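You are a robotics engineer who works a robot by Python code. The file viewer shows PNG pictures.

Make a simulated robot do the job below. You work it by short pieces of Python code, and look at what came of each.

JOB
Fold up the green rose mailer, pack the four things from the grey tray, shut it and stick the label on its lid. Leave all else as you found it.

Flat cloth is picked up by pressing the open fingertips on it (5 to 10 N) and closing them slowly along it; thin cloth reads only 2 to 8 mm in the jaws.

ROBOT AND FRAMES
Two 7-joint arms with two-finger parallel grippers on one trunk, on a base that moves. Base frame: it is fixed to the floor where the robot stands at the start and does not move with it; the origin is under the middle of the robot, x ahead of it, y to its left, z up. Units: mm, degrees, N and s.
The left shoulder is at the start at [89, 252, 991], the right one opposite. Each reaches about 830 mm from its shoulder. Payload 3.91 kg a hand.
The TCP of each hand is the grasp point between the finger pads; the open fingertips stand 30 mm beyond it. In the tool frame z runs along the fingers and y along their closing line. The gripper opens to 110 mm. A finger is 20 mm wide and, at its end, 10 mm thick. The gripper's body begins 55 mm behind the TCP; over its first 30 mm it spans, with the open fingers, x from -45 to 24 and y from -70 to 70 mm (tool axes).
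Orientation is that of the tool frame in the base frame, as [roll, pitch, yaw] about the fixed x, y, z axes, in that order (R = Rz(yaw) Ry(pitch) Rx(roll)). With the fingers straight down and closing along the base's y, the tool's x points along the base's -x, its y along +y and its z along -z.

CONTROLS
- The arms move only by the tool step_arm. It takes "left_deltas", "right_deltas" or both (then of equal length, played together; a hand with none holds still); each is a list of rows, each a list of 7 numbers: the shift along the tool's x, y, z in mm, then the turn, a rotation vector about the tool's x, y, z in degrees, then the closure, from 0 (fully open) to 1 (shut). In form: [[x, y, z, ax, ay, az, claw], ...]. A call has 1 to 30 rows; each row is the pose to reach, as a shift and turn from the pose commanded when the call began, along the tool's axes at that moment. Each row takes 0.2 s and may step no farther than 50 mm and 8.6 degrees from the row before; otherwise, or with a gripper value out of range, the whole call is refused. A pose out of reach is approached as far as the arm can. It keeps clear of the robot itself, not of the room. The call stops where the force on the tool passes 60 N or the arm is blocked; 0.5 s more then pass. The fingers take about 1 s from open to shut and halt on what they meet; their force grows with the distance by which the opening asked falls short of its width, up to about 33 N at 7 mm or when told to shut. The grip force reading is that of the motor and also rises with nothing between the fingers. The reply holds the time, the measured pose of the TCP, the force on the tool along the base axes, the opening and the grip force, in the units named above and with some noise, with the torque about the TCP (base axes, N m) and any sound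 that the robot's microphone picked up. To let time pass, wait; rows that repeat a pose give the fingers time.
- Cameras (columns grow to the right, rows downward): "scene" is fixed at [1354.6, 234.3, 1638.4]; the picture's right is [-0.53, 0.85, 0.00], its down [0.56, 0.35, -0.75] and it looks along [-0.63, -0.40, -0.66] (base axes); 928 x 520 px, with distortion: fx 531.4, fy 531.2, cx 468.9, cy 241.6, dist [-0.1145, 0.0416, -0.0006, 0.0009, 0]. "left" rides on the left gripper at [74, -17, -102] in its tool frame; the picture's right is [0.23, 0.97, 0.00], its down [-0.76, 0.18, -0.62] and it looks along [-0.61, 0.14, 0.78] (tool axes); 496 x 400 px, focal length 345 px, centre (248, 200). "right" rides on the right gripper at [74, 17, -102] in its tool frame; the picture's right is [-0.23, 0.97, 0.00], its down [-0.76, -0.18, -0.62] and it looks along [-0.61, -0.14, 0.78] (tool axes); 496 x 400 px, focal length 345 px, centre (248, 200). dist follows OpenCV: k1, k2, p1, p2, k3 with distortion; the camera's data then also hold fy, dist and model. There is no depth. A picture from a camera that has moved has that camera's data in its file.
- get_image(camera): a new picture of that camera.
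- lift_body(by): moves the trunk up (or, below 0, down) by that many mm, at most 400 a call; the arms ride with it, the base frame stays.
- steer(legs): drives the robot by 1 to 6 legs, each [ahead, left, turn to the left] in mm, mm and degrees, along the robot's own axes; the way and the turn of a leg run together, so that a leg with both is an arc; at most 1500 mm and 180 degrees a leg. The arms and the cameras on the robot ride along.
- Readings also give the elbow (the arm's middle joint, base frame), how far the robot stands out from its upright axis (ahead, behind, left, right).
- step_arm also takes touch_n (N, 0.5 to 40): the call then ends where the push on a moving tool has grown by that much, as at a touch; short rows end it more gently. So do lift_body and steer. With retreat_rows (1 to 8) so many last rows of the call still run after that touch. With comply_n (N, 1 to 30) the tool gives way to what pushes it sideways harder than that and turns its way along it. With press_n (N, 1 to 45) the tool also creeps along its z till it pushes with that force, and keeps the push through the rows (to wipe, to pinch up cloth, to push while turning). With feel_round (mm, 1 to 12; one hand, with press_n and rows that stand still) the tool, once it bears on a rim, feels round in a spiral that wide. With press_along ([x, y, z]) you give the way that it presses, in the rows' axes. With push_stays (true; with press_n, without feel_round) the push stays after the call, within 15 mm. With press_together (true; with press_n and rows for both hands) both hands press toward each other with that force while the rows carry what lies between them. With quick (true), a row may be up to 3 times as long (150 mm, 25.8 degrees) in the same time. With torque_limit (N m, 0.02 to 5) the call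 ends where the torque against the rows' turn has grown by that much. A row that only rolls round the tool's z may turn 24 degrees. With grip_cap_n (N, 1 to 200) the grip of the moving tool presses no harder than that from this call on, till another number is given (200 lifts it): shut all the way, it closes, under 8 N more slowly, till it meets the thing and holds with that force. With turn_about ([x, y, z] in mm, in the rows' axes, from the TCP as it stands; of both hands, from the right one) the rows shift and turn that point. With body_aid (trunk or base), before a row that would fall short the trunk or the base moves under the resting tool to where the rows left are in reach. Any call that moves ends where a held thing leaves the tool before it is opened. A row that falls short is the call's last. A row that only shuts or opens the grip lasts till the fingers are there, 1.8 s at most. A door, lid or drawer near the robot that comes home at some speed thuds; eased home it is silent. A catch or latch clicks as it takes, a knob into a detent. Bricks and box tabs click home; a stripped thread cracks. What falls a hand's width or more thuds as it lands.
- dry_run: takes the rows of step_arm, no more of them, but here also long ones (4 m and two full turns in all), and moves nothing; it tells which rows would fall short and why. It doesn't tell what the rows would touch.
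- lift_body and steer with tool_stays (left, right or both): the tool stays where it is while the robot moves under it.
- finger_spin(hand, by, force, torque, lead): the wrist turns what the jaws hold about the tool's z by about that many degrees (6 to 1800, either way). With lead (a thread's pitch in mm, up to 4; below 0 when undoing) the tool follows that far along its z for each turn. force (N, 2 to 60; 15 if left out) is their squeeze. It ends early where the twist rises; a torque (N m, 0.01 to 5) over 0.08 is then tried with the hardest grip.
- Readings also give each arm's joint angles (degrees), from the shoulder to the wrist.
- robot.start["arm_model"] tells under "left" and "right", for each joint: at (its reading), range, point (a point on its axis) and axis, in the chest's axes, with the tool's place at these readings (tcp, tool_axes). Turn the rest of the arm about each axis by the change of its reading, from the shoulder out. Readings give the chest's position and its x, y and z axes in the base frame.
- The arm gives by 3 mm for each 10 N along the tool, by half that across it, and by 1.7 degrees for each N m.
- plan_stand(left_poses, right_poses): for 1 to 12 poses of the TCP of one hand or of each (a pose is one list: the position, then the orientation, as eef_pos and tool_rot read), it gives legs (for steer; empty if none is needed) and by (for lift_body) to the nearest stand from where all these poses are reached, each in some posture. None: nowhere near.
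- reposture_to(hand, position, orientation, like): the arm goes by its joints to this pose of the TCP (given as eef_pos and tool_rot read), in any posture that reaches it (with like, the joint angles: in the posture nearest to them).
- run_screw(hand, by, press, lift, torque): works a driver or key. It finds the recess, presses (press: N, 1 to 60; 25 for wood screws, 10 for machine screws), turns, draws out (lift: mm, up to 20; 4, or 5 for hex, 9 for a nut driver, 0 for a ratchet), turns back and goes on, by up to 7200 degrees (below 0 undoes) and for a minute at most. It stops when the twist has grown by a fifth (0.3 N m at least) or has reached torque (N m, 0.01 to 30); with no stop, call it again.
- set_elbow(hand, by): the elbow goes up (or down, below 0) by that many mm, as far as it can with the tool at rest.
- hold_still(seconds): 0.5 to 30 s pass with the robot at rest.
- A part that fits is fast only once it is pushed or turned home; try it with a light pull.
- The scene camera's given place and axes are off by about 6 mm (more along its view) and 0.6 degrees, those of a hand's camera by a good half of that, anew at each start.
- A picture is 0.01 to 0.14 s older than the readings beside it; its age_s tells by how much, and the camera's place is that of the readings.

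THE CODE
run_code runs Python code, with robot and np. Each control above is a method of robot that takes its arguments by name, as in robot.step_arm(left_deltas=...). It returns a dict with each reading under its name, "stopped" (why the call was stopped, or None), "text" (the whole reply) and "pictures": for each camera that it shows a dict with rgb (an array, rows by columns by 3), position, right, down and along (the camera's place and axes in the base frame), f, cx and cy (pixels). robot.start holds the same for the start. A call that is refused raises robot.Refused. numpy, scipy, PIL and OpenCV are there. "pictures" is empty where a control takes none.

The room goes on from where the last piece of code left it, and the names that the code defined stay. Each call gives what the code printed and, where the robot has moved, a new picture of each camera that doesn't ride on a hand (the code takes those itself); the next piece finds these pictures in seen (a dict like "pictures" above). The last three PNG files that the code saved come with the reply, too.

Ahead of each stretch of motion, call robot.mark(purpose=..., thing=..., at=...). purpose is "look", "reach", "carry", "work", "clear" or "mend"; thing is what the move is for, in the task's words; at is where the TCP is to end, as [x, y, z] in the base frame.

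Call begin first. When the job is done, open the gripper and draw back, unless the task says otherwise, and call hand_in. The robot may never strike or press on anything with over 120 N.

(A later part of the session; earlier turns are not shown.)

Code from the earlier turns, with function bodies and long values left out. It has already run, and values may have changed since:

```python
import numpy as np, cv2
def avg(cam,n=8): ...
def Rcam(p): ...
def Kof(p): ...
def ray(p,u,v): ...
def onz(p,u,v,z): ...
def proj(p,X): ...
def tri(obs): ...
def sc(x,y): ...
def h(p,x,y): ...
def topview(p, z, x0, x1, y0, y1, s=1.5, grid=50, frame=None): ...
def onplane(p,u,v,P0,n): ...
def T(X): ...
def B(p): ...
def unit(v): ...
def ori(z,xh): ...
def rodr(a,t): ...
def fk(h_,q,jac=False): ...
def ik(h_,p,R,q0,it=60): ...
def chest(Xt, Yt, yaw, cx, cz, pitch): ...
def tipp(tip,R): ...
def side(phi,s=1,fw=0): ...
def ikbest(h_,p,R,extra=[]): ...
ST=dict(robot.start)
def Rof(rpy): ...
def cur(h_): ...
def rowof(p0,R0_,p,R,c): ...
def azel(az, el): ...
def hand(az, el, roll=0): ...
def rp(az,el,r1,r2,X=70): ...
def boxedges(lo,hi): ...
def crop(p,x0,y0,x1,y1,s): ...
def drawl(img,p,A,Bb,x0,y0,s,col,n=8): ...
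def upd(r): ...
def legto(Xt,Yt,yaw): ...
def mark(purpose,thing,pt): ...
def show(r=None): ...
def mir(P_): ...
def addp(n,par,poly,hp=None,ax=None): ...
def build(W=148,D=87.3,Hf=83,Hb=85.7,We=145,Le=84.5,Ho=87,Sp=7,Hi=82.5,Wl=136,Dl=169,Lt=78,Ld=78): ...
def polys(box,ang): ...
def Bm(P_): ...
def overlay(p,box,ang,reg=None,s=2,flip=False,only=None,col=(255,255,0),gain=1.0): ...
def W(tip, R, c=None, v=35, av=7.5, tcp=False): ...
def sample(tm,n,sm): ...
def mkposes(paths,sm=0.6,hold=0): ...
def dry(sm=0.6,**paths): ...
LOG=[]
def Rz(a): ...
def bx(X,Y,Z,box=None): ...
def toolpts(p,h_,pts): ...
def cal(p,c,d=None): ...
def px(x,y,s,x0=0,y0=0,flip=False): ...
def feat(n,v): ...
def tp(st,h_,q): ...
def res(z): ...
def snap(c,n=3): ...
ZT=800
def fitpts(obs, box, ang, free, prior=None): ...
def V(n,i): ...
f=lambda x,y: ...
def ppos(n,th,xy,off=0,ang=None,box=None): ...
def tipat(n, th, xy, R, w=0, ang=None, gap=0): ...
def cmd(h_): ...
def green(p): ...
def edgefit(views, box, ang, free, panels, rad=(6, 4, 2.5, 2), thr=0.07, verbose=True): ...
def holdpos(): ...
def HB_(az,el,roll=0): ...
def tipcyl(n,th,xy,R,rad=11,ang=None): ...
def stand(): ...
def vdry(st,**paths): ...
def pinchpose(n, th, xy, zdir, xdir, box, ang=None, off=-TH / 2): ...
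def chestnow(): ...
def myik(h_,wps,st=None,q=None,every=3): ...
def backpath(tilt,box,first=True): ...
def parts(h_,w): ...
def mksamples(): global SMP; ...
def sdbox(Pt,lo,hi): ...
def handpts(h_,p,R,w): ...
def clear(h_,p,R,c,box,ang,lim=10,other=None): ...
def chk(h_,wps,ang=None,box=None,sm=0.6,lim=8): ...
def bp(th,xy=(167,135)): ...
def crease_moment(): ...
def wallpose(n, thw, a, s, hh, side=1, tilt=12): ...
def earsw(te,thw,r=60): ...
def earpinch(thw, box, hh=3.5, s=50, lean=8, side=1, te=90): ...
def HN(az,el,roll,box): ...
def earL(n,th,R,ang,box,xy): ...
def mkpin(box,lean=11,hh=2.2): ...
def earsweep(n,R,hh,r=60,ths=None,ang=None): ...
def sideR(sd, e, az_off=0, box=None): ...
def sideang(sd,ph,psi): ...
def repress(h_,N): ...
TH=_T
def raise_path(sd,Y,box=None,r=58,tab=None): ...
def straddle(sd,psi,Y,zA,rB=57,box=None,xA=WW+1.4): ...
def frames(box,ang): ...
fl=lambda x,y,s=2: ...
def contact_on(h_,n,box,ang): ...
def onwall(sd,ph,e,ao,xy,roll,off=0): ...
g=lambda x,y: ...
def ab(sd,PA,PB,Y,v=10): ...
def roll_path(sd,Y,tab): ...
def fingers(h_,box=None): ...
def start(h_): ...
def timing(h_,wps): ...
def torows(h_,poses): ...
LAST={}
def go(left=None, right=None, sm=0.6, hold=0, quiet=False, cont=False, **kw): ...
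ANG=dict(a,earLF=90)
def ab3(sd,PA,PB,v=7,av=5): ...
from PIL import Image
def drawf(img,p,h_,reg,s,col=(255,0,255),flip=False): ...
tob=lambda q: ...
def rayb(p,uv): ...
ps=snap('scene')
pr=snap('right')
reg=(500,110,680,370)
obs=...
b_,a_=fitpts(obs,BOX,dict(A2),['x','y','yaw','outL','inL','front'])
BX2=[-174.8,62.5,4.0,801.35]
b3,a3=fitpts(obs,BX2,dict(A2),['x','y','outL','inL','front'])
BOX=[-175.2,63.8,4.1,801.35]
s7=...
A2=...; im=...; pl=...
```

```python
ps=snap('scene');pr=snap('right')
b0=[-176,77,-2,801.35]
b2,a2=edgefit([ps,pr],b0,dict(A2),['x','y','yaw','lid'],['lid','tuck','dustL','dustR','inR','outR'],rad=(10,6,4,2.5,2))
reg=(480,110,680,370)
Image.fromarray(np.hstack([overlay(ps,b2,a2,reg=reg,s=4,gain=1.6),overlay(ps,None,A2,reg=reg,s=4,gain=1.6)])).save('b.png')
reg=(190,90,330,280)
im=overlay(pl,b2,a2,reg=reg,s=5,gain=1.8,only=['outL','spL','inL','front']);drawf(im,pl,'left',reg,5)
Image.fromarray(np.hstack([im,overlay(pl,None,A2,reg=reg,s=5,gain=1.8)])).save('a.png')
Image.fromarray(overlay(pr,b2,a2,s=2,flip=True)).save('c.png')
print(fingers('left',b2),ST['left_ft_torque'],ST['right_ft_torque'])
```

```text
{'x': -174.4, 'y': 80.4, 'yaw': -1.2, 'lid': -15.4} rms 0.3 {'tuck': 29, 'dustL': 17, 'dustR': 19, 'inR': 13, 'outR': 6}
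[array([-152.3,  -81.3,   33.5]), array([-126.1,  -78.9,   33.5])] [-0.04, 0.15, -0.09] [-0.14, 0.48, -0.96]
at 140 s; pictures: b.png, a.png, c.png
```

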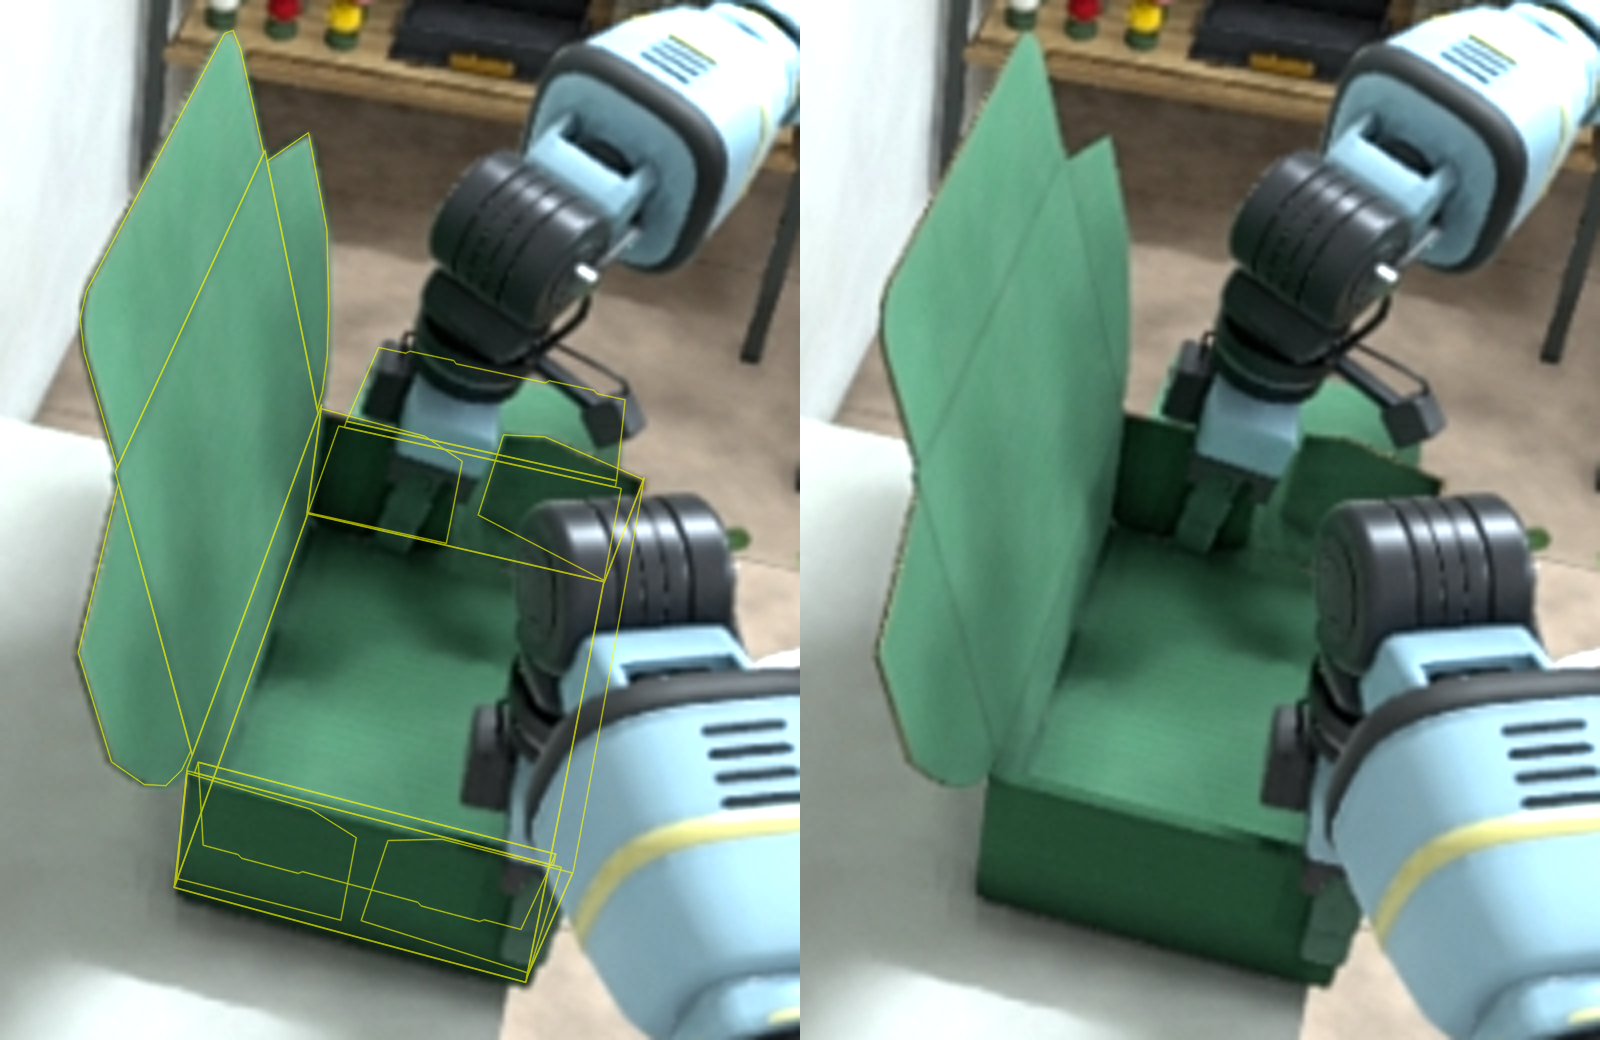

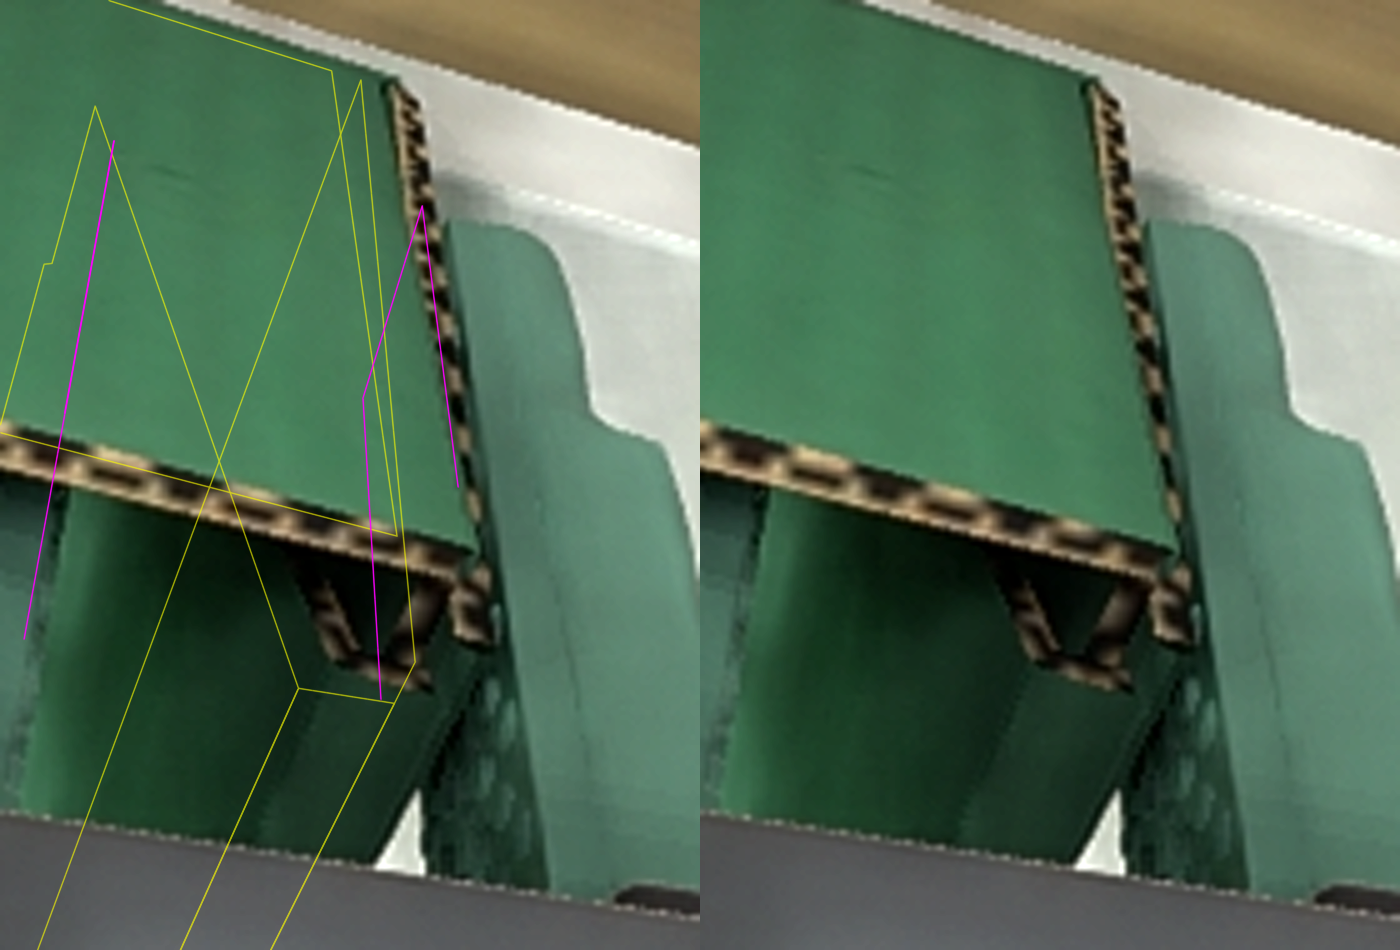

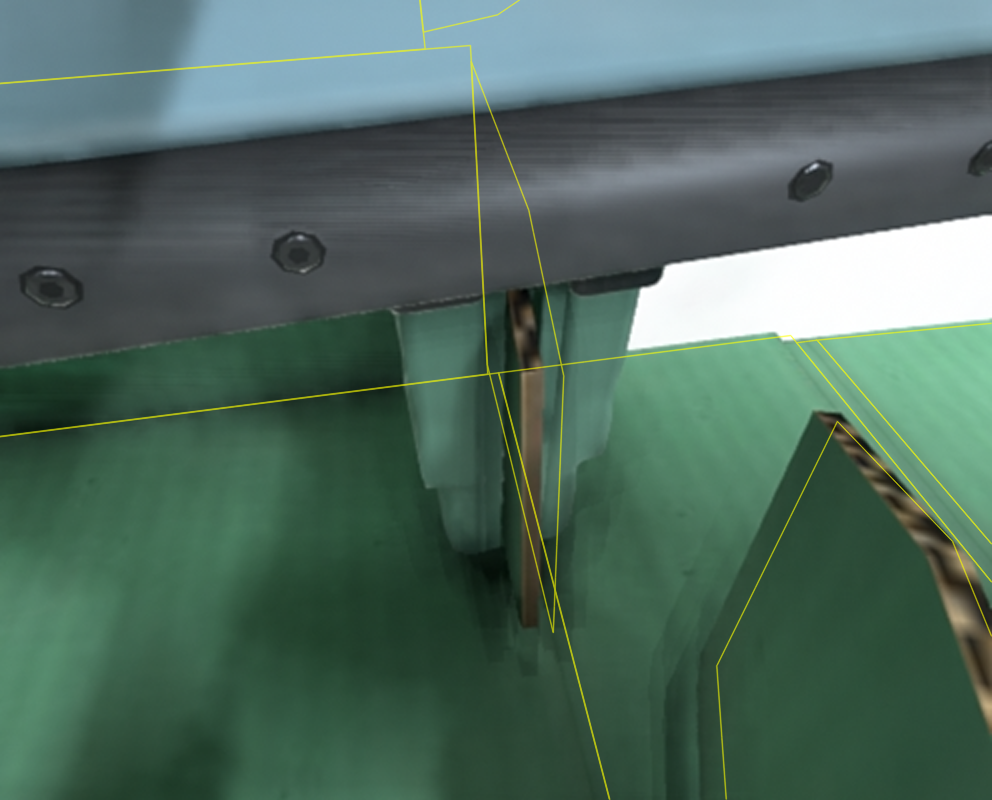

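```python
q_=lambda x,y:(190+x/5-.5,90+y/5-.5)
obs=[(pl,'base',(-148.5,-87.6),q_(408,88)),(pl,'front',(-145.4,-170.9),q_(450,572)),(pl,'outL',(-235.7,-87.6),q_(476,630)),(pl,'spL',(-235.7,-84),q_(430,675)),(pl,'spL',(-242,-84),q_(342,650))]
b3,a3=fitpts(obs,b2,dict(a2,outL=90),['x','y','outL','front','spL'])
print(fingers('left',b3))
im=overlay(pl,b3,a3,reg=reg,s=5,gain=1.8,only=['outL','spL','inL','front','earLF']);drawf(im,pl,'left',reg,5)
Image.fromarray(im).save('a.png')
```

```text
{'x': -178.5, 'y': 77.5, 'outL': 91.5, 'front': 89.1, 'spL': 90.1} res [4.6 0.1 3.  1.8 0.1]
[array([-148.3,  -78.3,   33.5]), array([-122. ,  -75.9,   33.5])]
at 140 s; pictures: a.png
```

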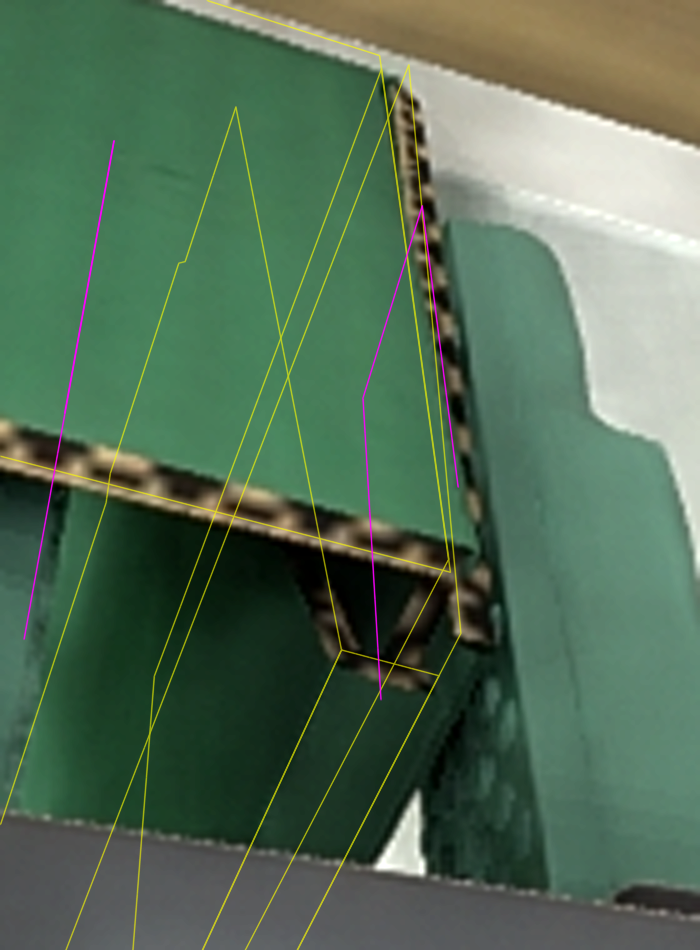

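```python
BOX=[-178.5,78.5,-1.2,801.35]
s8=[ab3(-1,(-156,-78,34),(-129,-78,34),v=6),ab3(-1,(-156,-60,35),(-129,-60,35),v=12),ab3(-1,(-155.5,-22,36),(-129,-22,36),v=16)]
if dry(left=s8):
    mark('mend','mailer: ease finger off the left wall, go to its middle',s8[-1]['p'])
    r=go(left=s8,cont=True,hold=1)
    print(fingers('left'))
    pl=snap('left');ps=snap('scene');pr=snap('right')
    A2=dict(a3,front=87,**sideang(-1,90,165))
    b2,a2=edgefit([ps,pr],b2,dict(A2),['x','y','yaw','lid'],['lid','tuck','dustL','dustR','inR','outR'],rad=(10,6,4,2.5,2))
    im=overlay(pl,BOX,A2,s=2,gain=1.4);drawf(im,pl,'left',(0,0),2)
    Image.fromarray(im).save('a.png')
```

```text
dry 6 every row is in reach
left tcp [-319.9   58.   865.2] tip [-320.    57.9   35.2] z [-0.   -0.01 -1.  ] F [ 1.3 -2.2  0.7] w 27.5 g 0.7 q [ 126   31  -78   90  -90  102 -125]
right tcp [-35.6 108.5 834. ] tip [-35.9 113.7   4.4] z [-0.01  0.17 -0.99] F [ 3.3  4.8 30.2] w 3.7 g 33.1 q [ 140   26 -104   87  -86   77 -121]
t 141.5 ['right_still pressing with: 30', "left joints allow a turn about the tool's z of: [40.0, -290.0]"]
[array([-154.8,  -23.5,   35.2]), array([-127.3,  -23.7,   35.2])]
{'x': -175.5, 'y': 80.7, 'yaw': -1.9, 'lid': -15.3} rms 0.25 {'tuck': 29, 'dustL': 17, 'dustR': 19, 'inR': 17, 'outR': 6}
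at 142 s; pictures: scene, a.png
```

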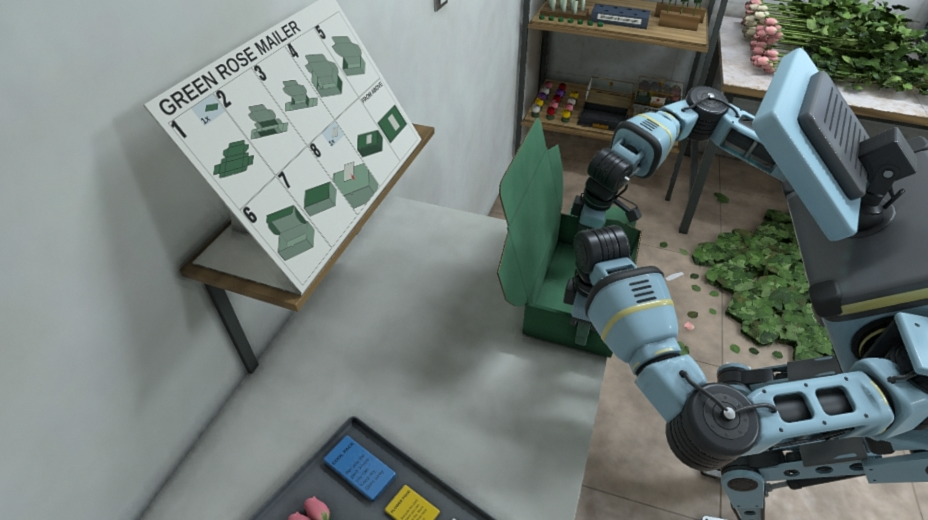

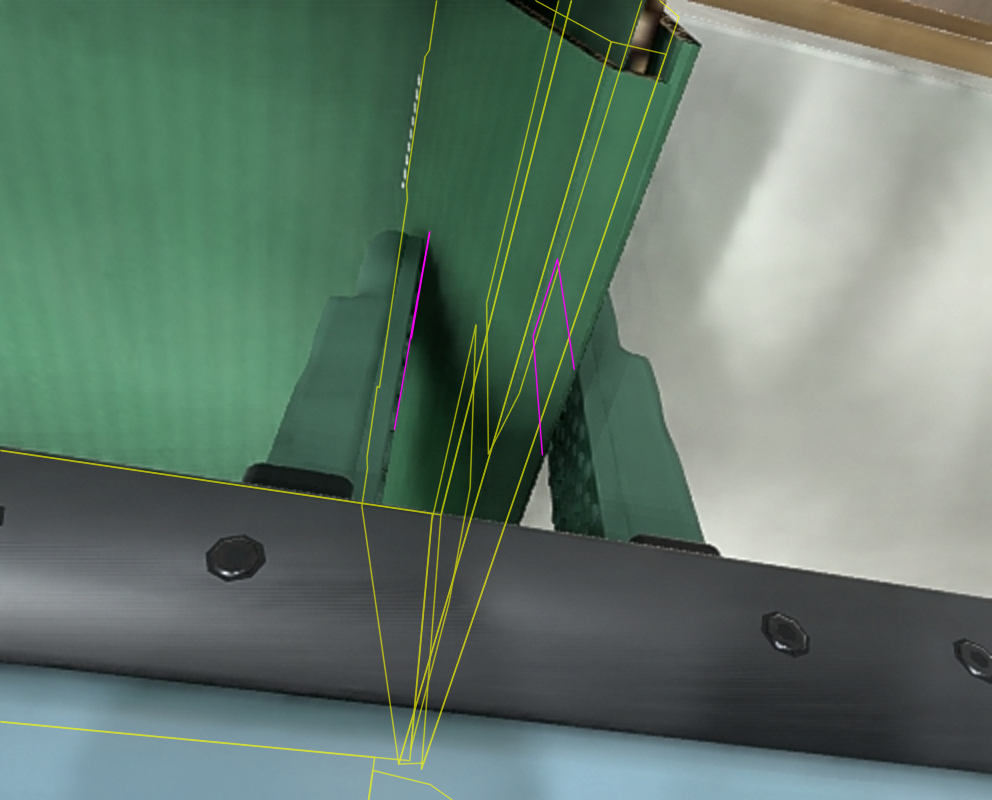

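```python
BOX=[-179.6,78.8,-1.9,801.35]
s9=[ab3(-1,(-152.5,-25,34),(-134,-25,34),v=6),ab3(-1,(-148.6,-25,32),(-143,-25,32),v=6)]
mark('work','mailer: left inner wall pressed against the ears',s9[-1]['p'])
r=go(left=s9,cont=True,hold=2)
print(fingers('left'))
pl=snap('left')
A2=dict(a3,front=87,**sideang(-1,90,180))
im=overlay(pl,BOX,A2,s=2,gain=1.4,only=['base','outL','inL']);drawf(im,pl,'left',(0,0),2)
Image.fromarray(im).save('a.png')
```

```text
left tcp [-322.3   60.1  865. ] tip [-321.7   60.    35. ] z [ 0.02 -0.   -1.  ] F [ 6.1 -3.   7.4] w 15.9 g 25.5 q [ 126   32  -78   90  -90  101 -126]
right tcp [-36.1 108.2 834. ] tip [-36.2 113.4   4.5] z [-0.    0.17 -0.98] F [ 1.9  6.1 30.2] w 3.6 g 32.8 q [ 140   26 -104   87  -86   77 -121]
t 142.8 ['left_mean force: [-6.69, 0.85, 7.29]', 'right_mean force: [0.26, -6.58, 29.63]', 'right_still pressing with: 30', "left joints allow a turn about the tool's z of: [40.0, -300.0]"]
[array([-149.3,  -23.5,   34.8]), array([-133.4,  -23.5,   35.2])]
at 143 s; pictures: scene, a.png
```

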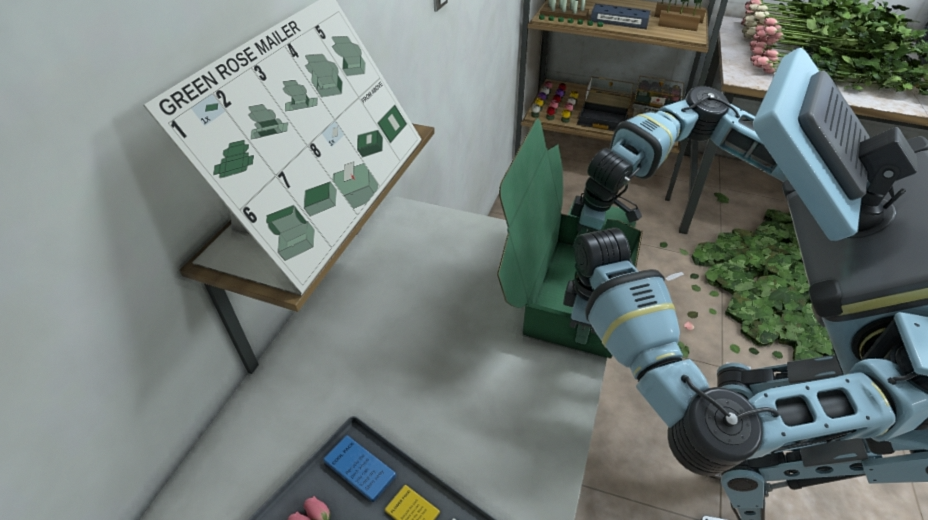

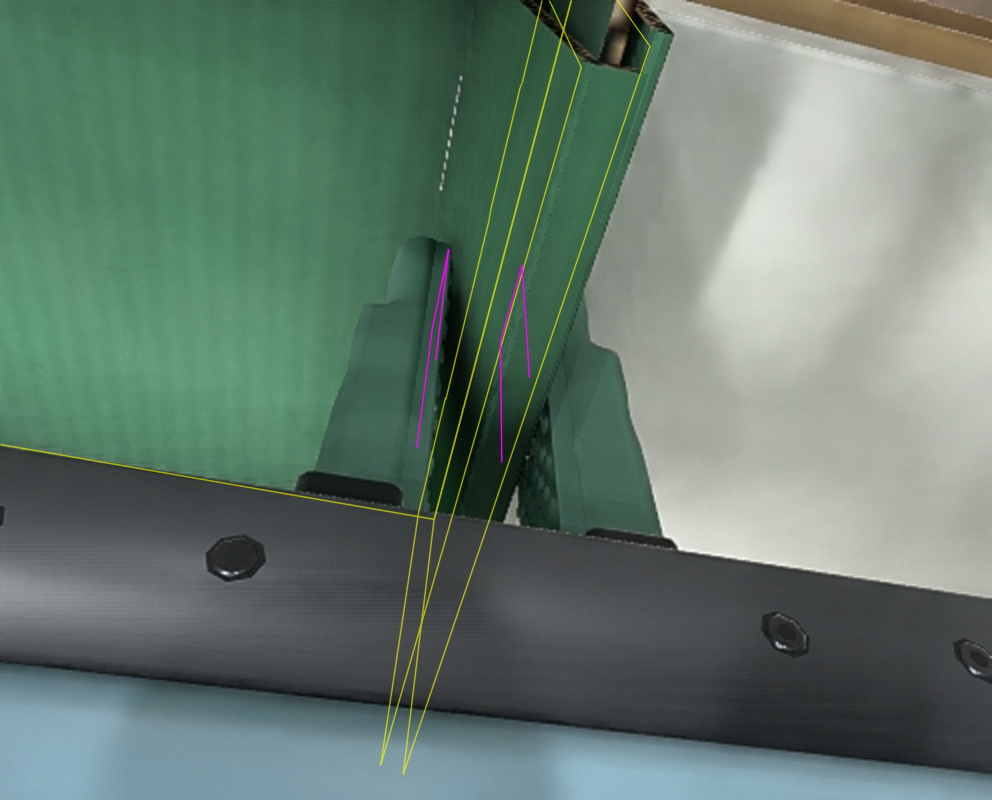

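```python
def strad(sd,X,Y,z,tilt,c,v=6,av=2,**k):
    return dict(W(bx(X,Y,z),sideR(sd,90-tilt),c,v=v,av=av),**k)
print(strad(-1,-145.5,-25,36,0,1)['R'].round(2),LAST['left'][1].round(2))
s10=[strad(-1,-144.3,-25,35.5,4.5,1.0,t=3)]
mark('work','mailer: left inner wall pressed against the ears',s10[-1]['p'])
r=go(left=s10,cont=True,hold=2)
print(fingers('left'))
pl=snap('left')
im=overlay(pl,BOX,A2,s=2,gain=1.4,only=['base','outL','inL']);drawf(im,pl,'left',(0,0),2)
Image.fromarray(im).save('a.png')
```

```text
[[-0.03 -1.    0.  ]
 [-1.    0.03 -0.  ]
 [ 0.   -0.   -1.  ]] [[-0.03 -1.    0.  ]
 [-1.    0.03  0.  ]
 [-0.    0.   -1.  ]]
left tcp [-326.2   59.4  865.8] tip [-324.3   59.2   35.9] z [ 0.06 -0.   -1.  ] F [ 1.5 -2.6  2.5] w 11.5 g 32.2 q [ 125   34  -76   90  -89  100 -127]
right tcp [-36.1 108.2 834. ] tip [-36.2 113.4   4.5] z [-0.    0.17 -0.98] F [ 2.8  5.2 30.8] w 3.6 g 33.2 q [ 140   26 -104   87  -86   77 -121]
t 143.9 ['left_mean force: [-2.24, 2.39, 1.91]', 'right_mean force: [-1.46, -5.95, 29.69]', 'right_still pressing with: 30', "left joints allow a turn about the tool's z of: [40.0, -300.0]"]
[array([-149.8,  -24.4,   35.5]), array([-138.3,  -24.4,   36.2])]
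at 144 s; pictures: scene, a.png
```

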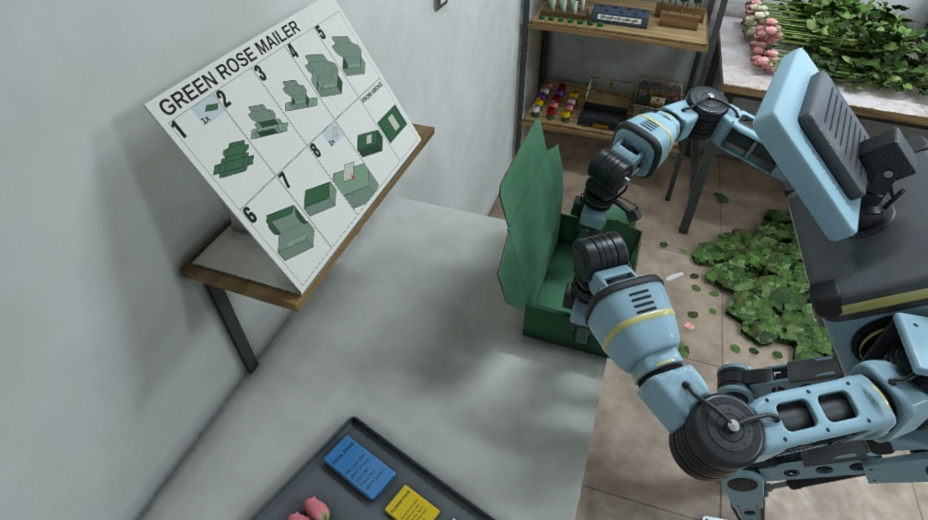

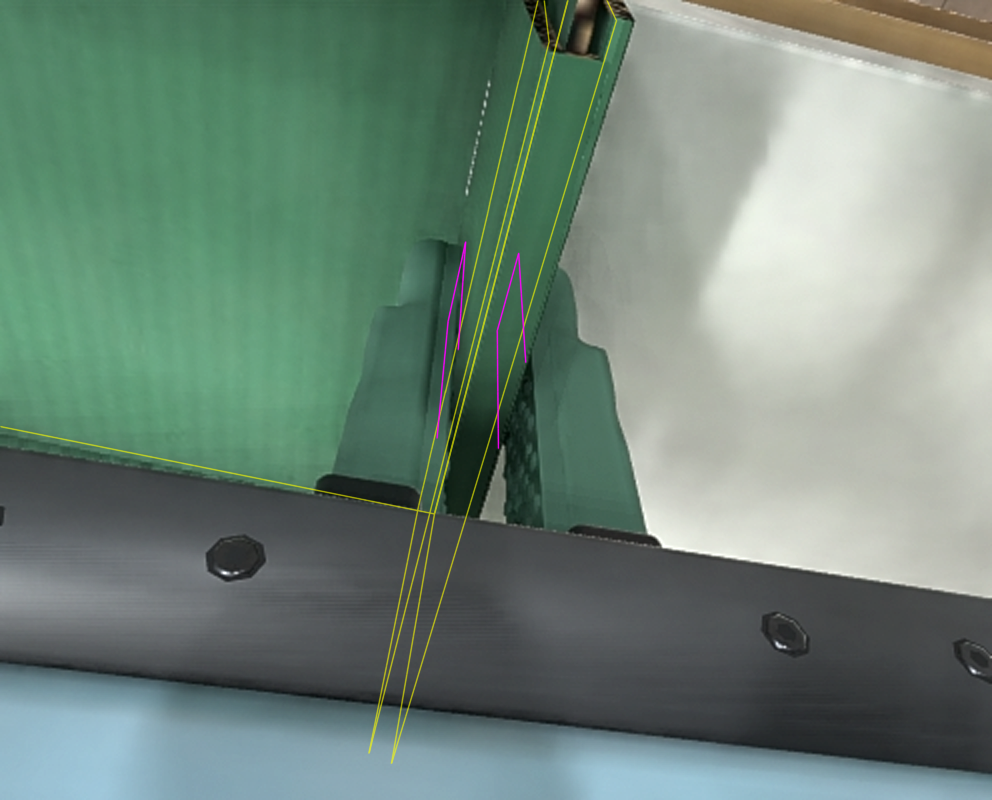

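```python
c19=1-19/110
s11=[strad(-1,-143,-25,35,2,c19,t=2),strad(-1,-142.3,-20,10,-1,c19,v=13),strad(-1,-144.8,-20,10,1.5,1.0,t=3)]
mark('work','mailer: left inner wall pressed against the ears',s11[-1]['p'])
r=go(left=s11,cont=True,hold=2,sm=0.3)
print(fingers('left'))
pl=snap('left')
im=overlay(pl,BOX,A2,s=2,gain=1.4,only=['base','outL','inL']);drawf(im,pl,'left',(0,0),2)
Image.fromarray(im).save('a.png')
```

```text
left tcp [-327.2   62.9  843.2] tip [-327.1   62.9   13.2] z [ 0.  0. -1.] F [-3.  -5.   9.3] w 8.7 g 33.0 q [ 124   32  -79   90  -92  100 -127]
right tcp [-36.  108.2 834. ] tip [-36.2 113.4   4.5] z [-0.01  0.17 -0.98] F [ 2.9  6.  29.1] w 3.7 g 33.3 q [ 140   26 -104   87  -86   77 -121]
t 145.8 ['left_mean force: [1.19, 5.08, 9.42]', 'right_mean force: [-1.33, -6.31, 29.72]', 'right_still pressing with: 30', "left joints allow a turn about the tool's z of: [40.0, -300.0]"]
[array([-151.3,  -20.8,   13.2]), array([-142.6,  -20.7,   13.2])]
at 146 s; pictures: scene, a.png
```

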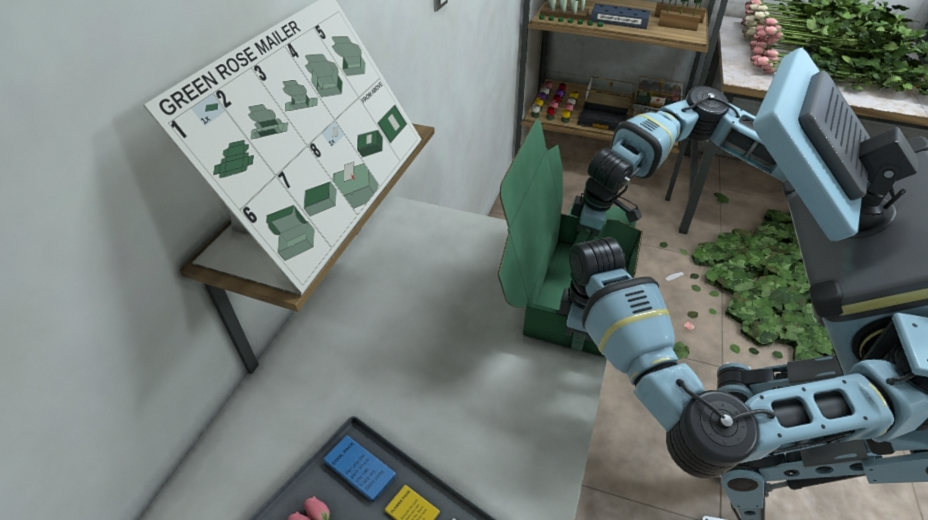

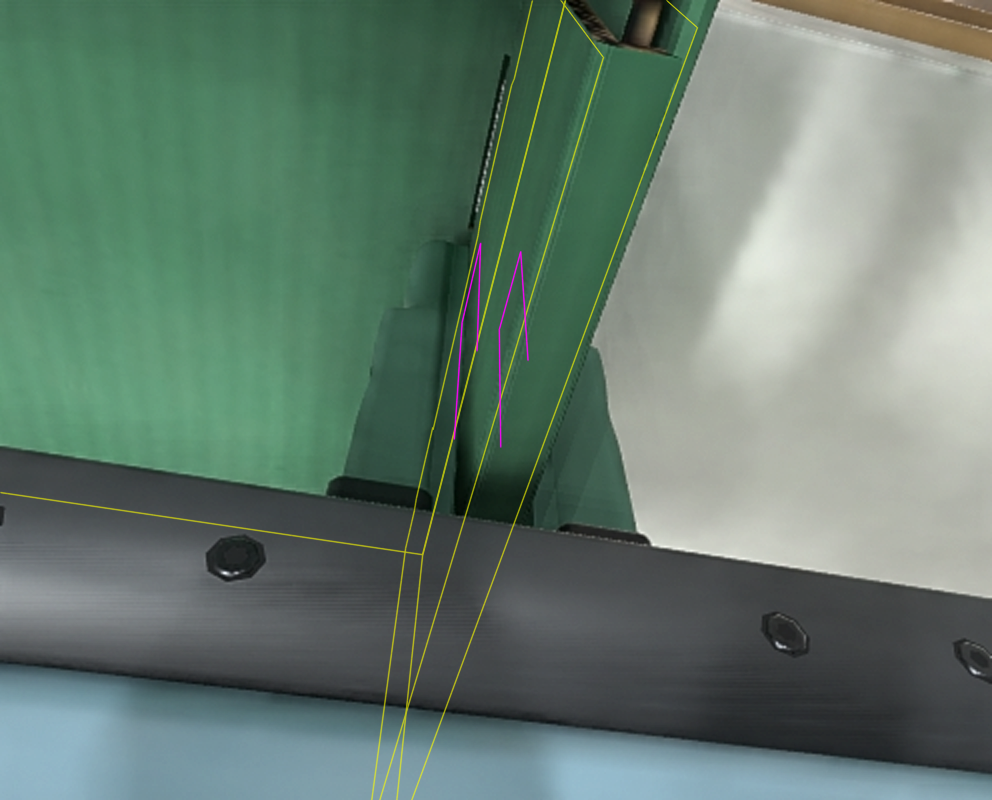

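```python
print(LOG[-1])
print([l for t in LOG for l in t.split('\n') if 'sound' in l.lower() or 'click' in l.lower() or 'hear' in l.lower()])
pl=snap('left',8)
Image.fromarray(overlay(pl,None,A2,reg=(200,0,380,140),s=7,gain=2.0)).save('a.png')
```

```text
clock: 145.8
left_eef_pos: [721.8, 78.4, 843.2]
left_tool_rot: [-179.8, 0.1, 101.9]
left_contact_force: [1.7, 5.6, 9.3]
left_mean force: [1.19, 5.08, 9.42]
left_ft_torque: [0.12, -0.46, 0.17]
left_width: 8.7
left_grip_force: 33.0
left_joint angles: [123.7, 32.1, -78.6, 89.6, -92.2, 99.9, -126.7]
left_elbow: [898.7, 322.4, 977.4]
right_eef_pos: [449.6, -34.6, 834.0]
right_tool_rot: [-179.8, 10.0, 106.6]
right_contact_force: [-1.4, -6.5, 29.1]
right_mean force: [-1.33, -6.31, 29.72]
right_still pressing with: 30
right_ft_torque: [-0.18, 0.56, -0.84]
right_width: 3.7
right_grip_force: 33.3
right_joint angles: [139.9, 26.2, -104.5, 87.2, -86.0, 77.4, -120.7]
right_elbow: [154.0, 105.1, 1052.6]
left joints allow a turn about the tool's z of: [40.0, -300.0]
trunk travel left (down, up): [-248.0, 266.0]
robot x, y, heading: [409.1, 585.4, -74.1]
stands out: [643.0, 323.0, 477.0, 446.0]
chest position: [426.4, 518.1, 1001.2]
chest axes: [[0.218, -0.7767, -0.591], [0.9628, 0.2703, -0.0002], [0.1599, -0.5689, 0.8067]]
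[]
at 146 s; pictures: a.png
```

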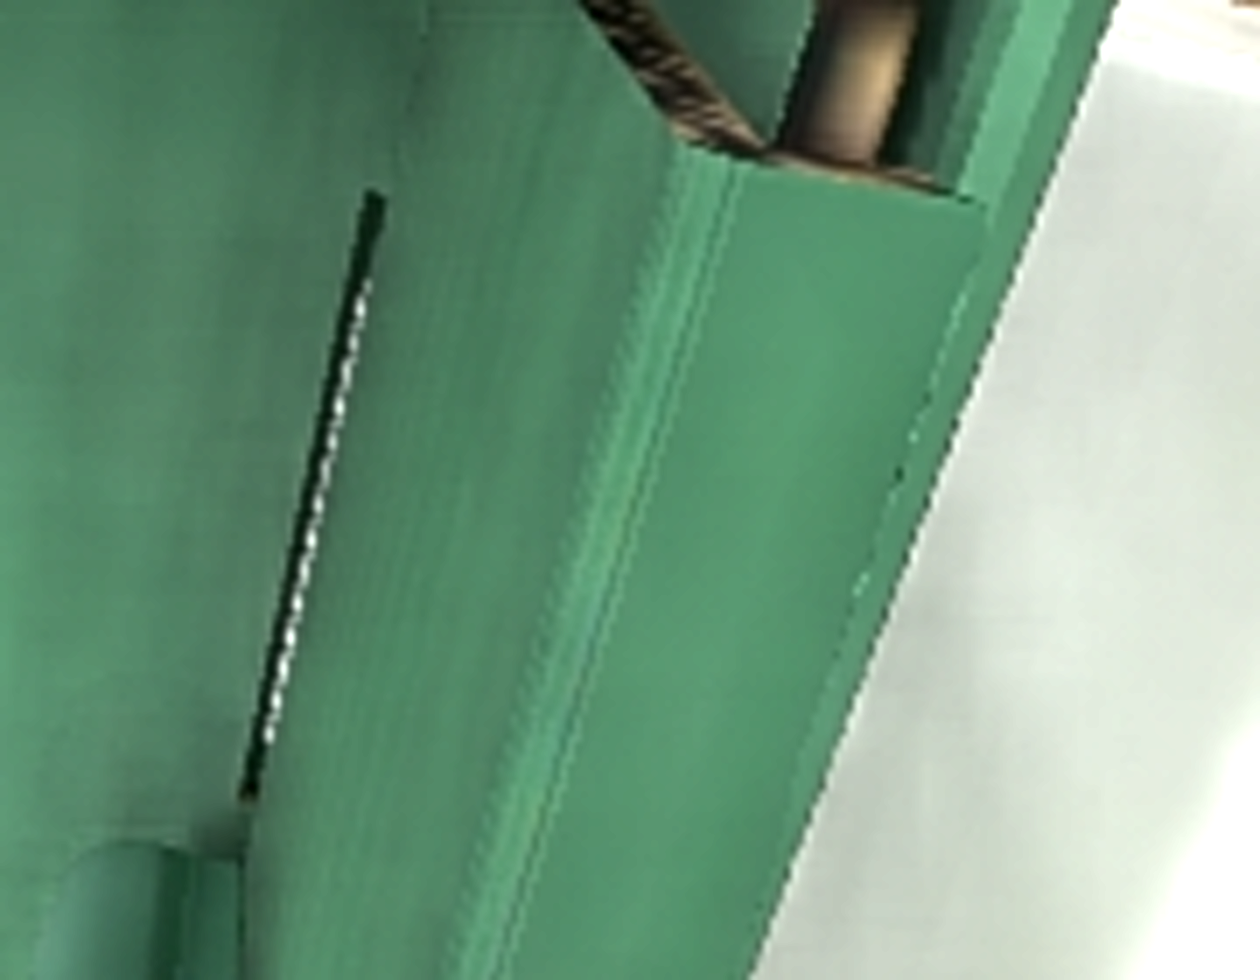

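```python
p0,R0=cur('left')
w_=strad(-1,-146.3,-21,13,-0.5,1.0,t=6)
mark('work','mailer: left inner wall top pressed down',w_['p']-[0,0,8])
r=go(left=[w_],grip_cap_n=4,press_n=25)
print(fingers('left'));print([l for l in r['text'].split('\n') if 'left' not in l and 'right' not in l][1:])
pl=snap('left',8)
Image.fromarray(overlay(pl,None,A2,s=2,gain=1.6)).save('a.png')
```

```text
left tcp [-325.3   64.2  833. ] tip [-324.9   64.1    3. ] z [ 0.01 -0.   -1.  ] F [-6.7 -0.6 23.9] w 10.0 g 3.0 q [ 122   32  -79   89  -93   99 -127]
right tcp [-36.  108.1 834. ] tip [-36.2 113.3   4.5] z [-0.    0.17 -0.98] F [ 3.   7.4 29.8] w 3.7 g 32.8 q [ 140   26 -104   87  -86   77 -121]
t 147.2 ['right_still pressing with: 30', "left joints allow a turn about the tool's z of: [40.0, -300.0]", 'heard: click, click']
[array([-149.8,  -19.5,    2.9]), array([-139.8,  -19.4,    3.1])]
['robot x, y, heading: [409.2, 585.4, -74.1]', 'stands out: [643.0, 323.0, 477.0, 446.0]', 'chest position: [426.3, 518.5, 1001.3]', 'chest axes: [[0.2182, -0.777, -0.5905], [0.9627, 0.2705, -0.0002], [0.1599, -0.5685, 0.807]]', 'heard: click, click']
at 147 s; pictures: scene, a.png
```

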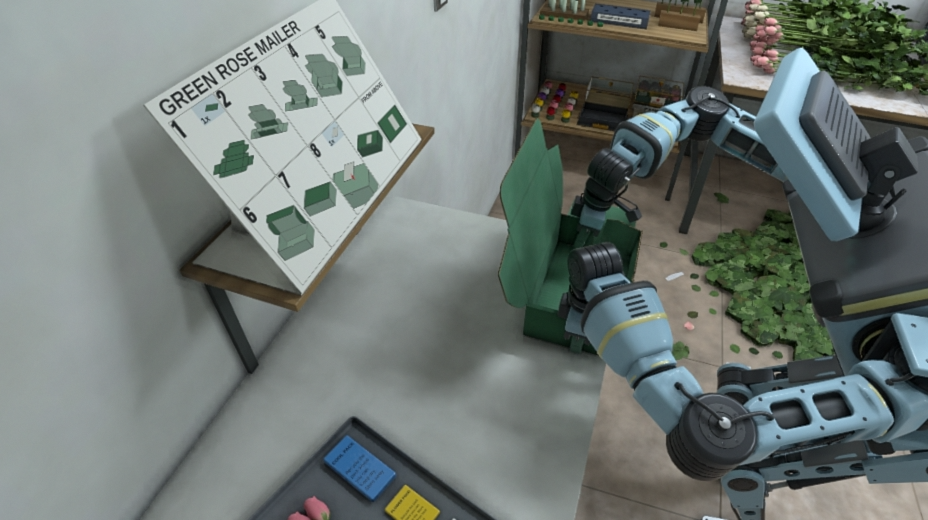

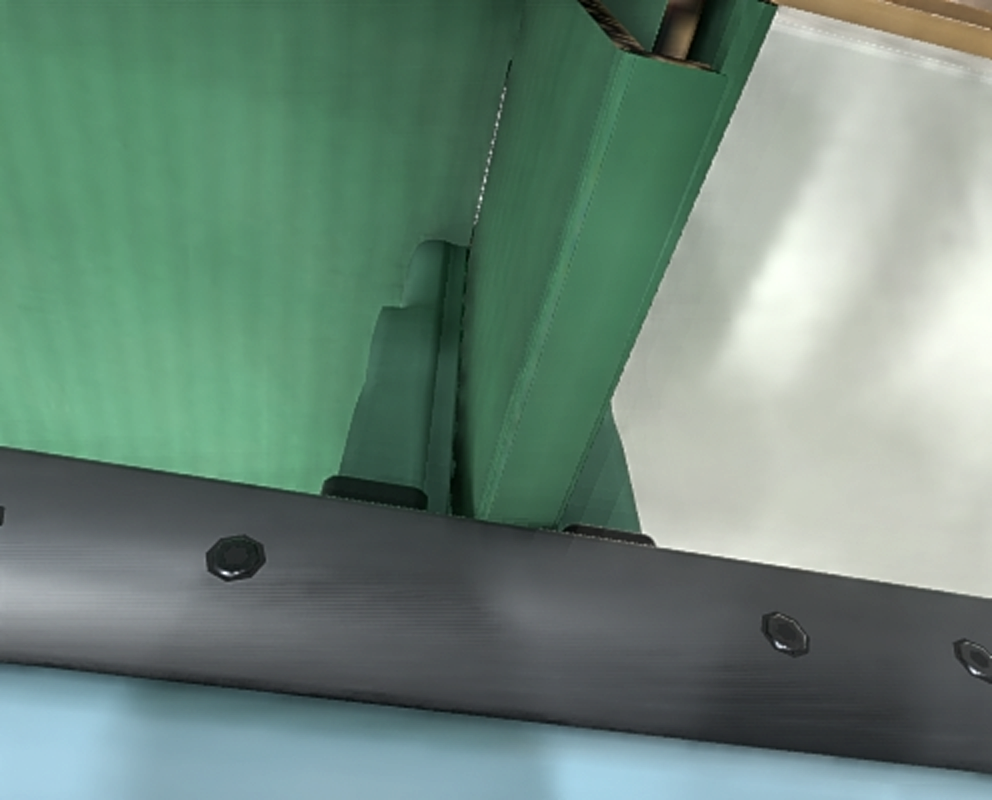

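```python
ps=snap('scene');pr=snap('right')
ANG.update(outL=90,spL=90,inL=90,earLF=90,earLB=90,front=86,back=89,earRF=72,earRB=90)
b2,a2=edgefit([ps,pr],BOX,dict(ANG),['x','y','yaw','lid','front'],['lid','tuck','dustL','dustR','inR','outR','front','earRF'],rad=(6,4,2.5,2))
reg=(480,110,680,370)
Image.fromarray(np.hstack([overlay(ps,b2,a2,reg=reg,s=4,gain=1.6),overlay(ps,None,A2,reg=reg,s=4,gain=1.6)])).save('b.png')
def earpush(n,th,wall,w,lean,r=62,hh=26,v=16,box=None):
    # the outer finger's pad edge on the ear's outer face; jaws close along X, camera toward the robot
    box=box or BOX;sy=1 if n[-1]=='B' else -1
    a=dict(ANG);a['back' if sy>0 else 'front']=wall;a[n]=th;Rf,t=frames(box,a)[n]
    Pc=Rf@np.array([145.4+r,sy*(87.6+hh),-TH])+t-[0,0,ZT]
    R_=Rz(box[2])@hand(0,90-lean,180);ex=Rz(box[2])@[1,0,0];ey=-R_[:,0]
    k=np.clip((th-90)/12,-1,1)
    return W(Pc-ex*(w/2+1)-ey*sy*10*k,R_,1-w/110,v=v)
print(cur('right')[1].round(2),earpush('earRB',90,84,20,12)['R'].round(2))
sB=[earpush('earRB',88,86,14,11,r=50,hh=12,v=8),earpush('earRB',100,84,50,13,r=54,hh=24),earpush('earRB',120,83,80,15,r=60),earpush('earRB',140,83,90,15),earpush('earRB',158,83,90,15),earpush('earRB',174,83,90,15)]
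for w_ in sB: print(tob(w_['p']+30*w_['R'][:,2]))
chk('right',sB,ang=dict(ANG,back=83,lid=-16,earRB=180))
dry(right=sB)
```

```text
{'x': -179.1, 'y': 78.9, 'yaw': -1.6, 'lid': -14.7, 'front': 87.2} rms 0.29 {'tuck': 29, 'dustL': 17, 'dustR': 19, 'inR': 12, 'outR': 8, 'front': 16, 'earRF': 9}
[[ 0.05 -1.   -0.  ]
 [-0.98 -0.05  0.17]
 [-0.17 -0.   -0.98]] [[-0.03 -1.    0.01]
 [-0.98  0.03  0.21]
 [-0.21 -0.   -0.98]]
[140.5  40.3  17.1]
[111.4  28.9  28.9]
[75.6 28.9 31. ]
[52.8 40.5 29.6]
[42.4 56.8 27.6]
[37.9 73.3 25.5]
9 [38. 73. 26.] {'fing:earRB': 8}
dry 10 every row is in reach
at 147 s; pictures: scene, b.png
```

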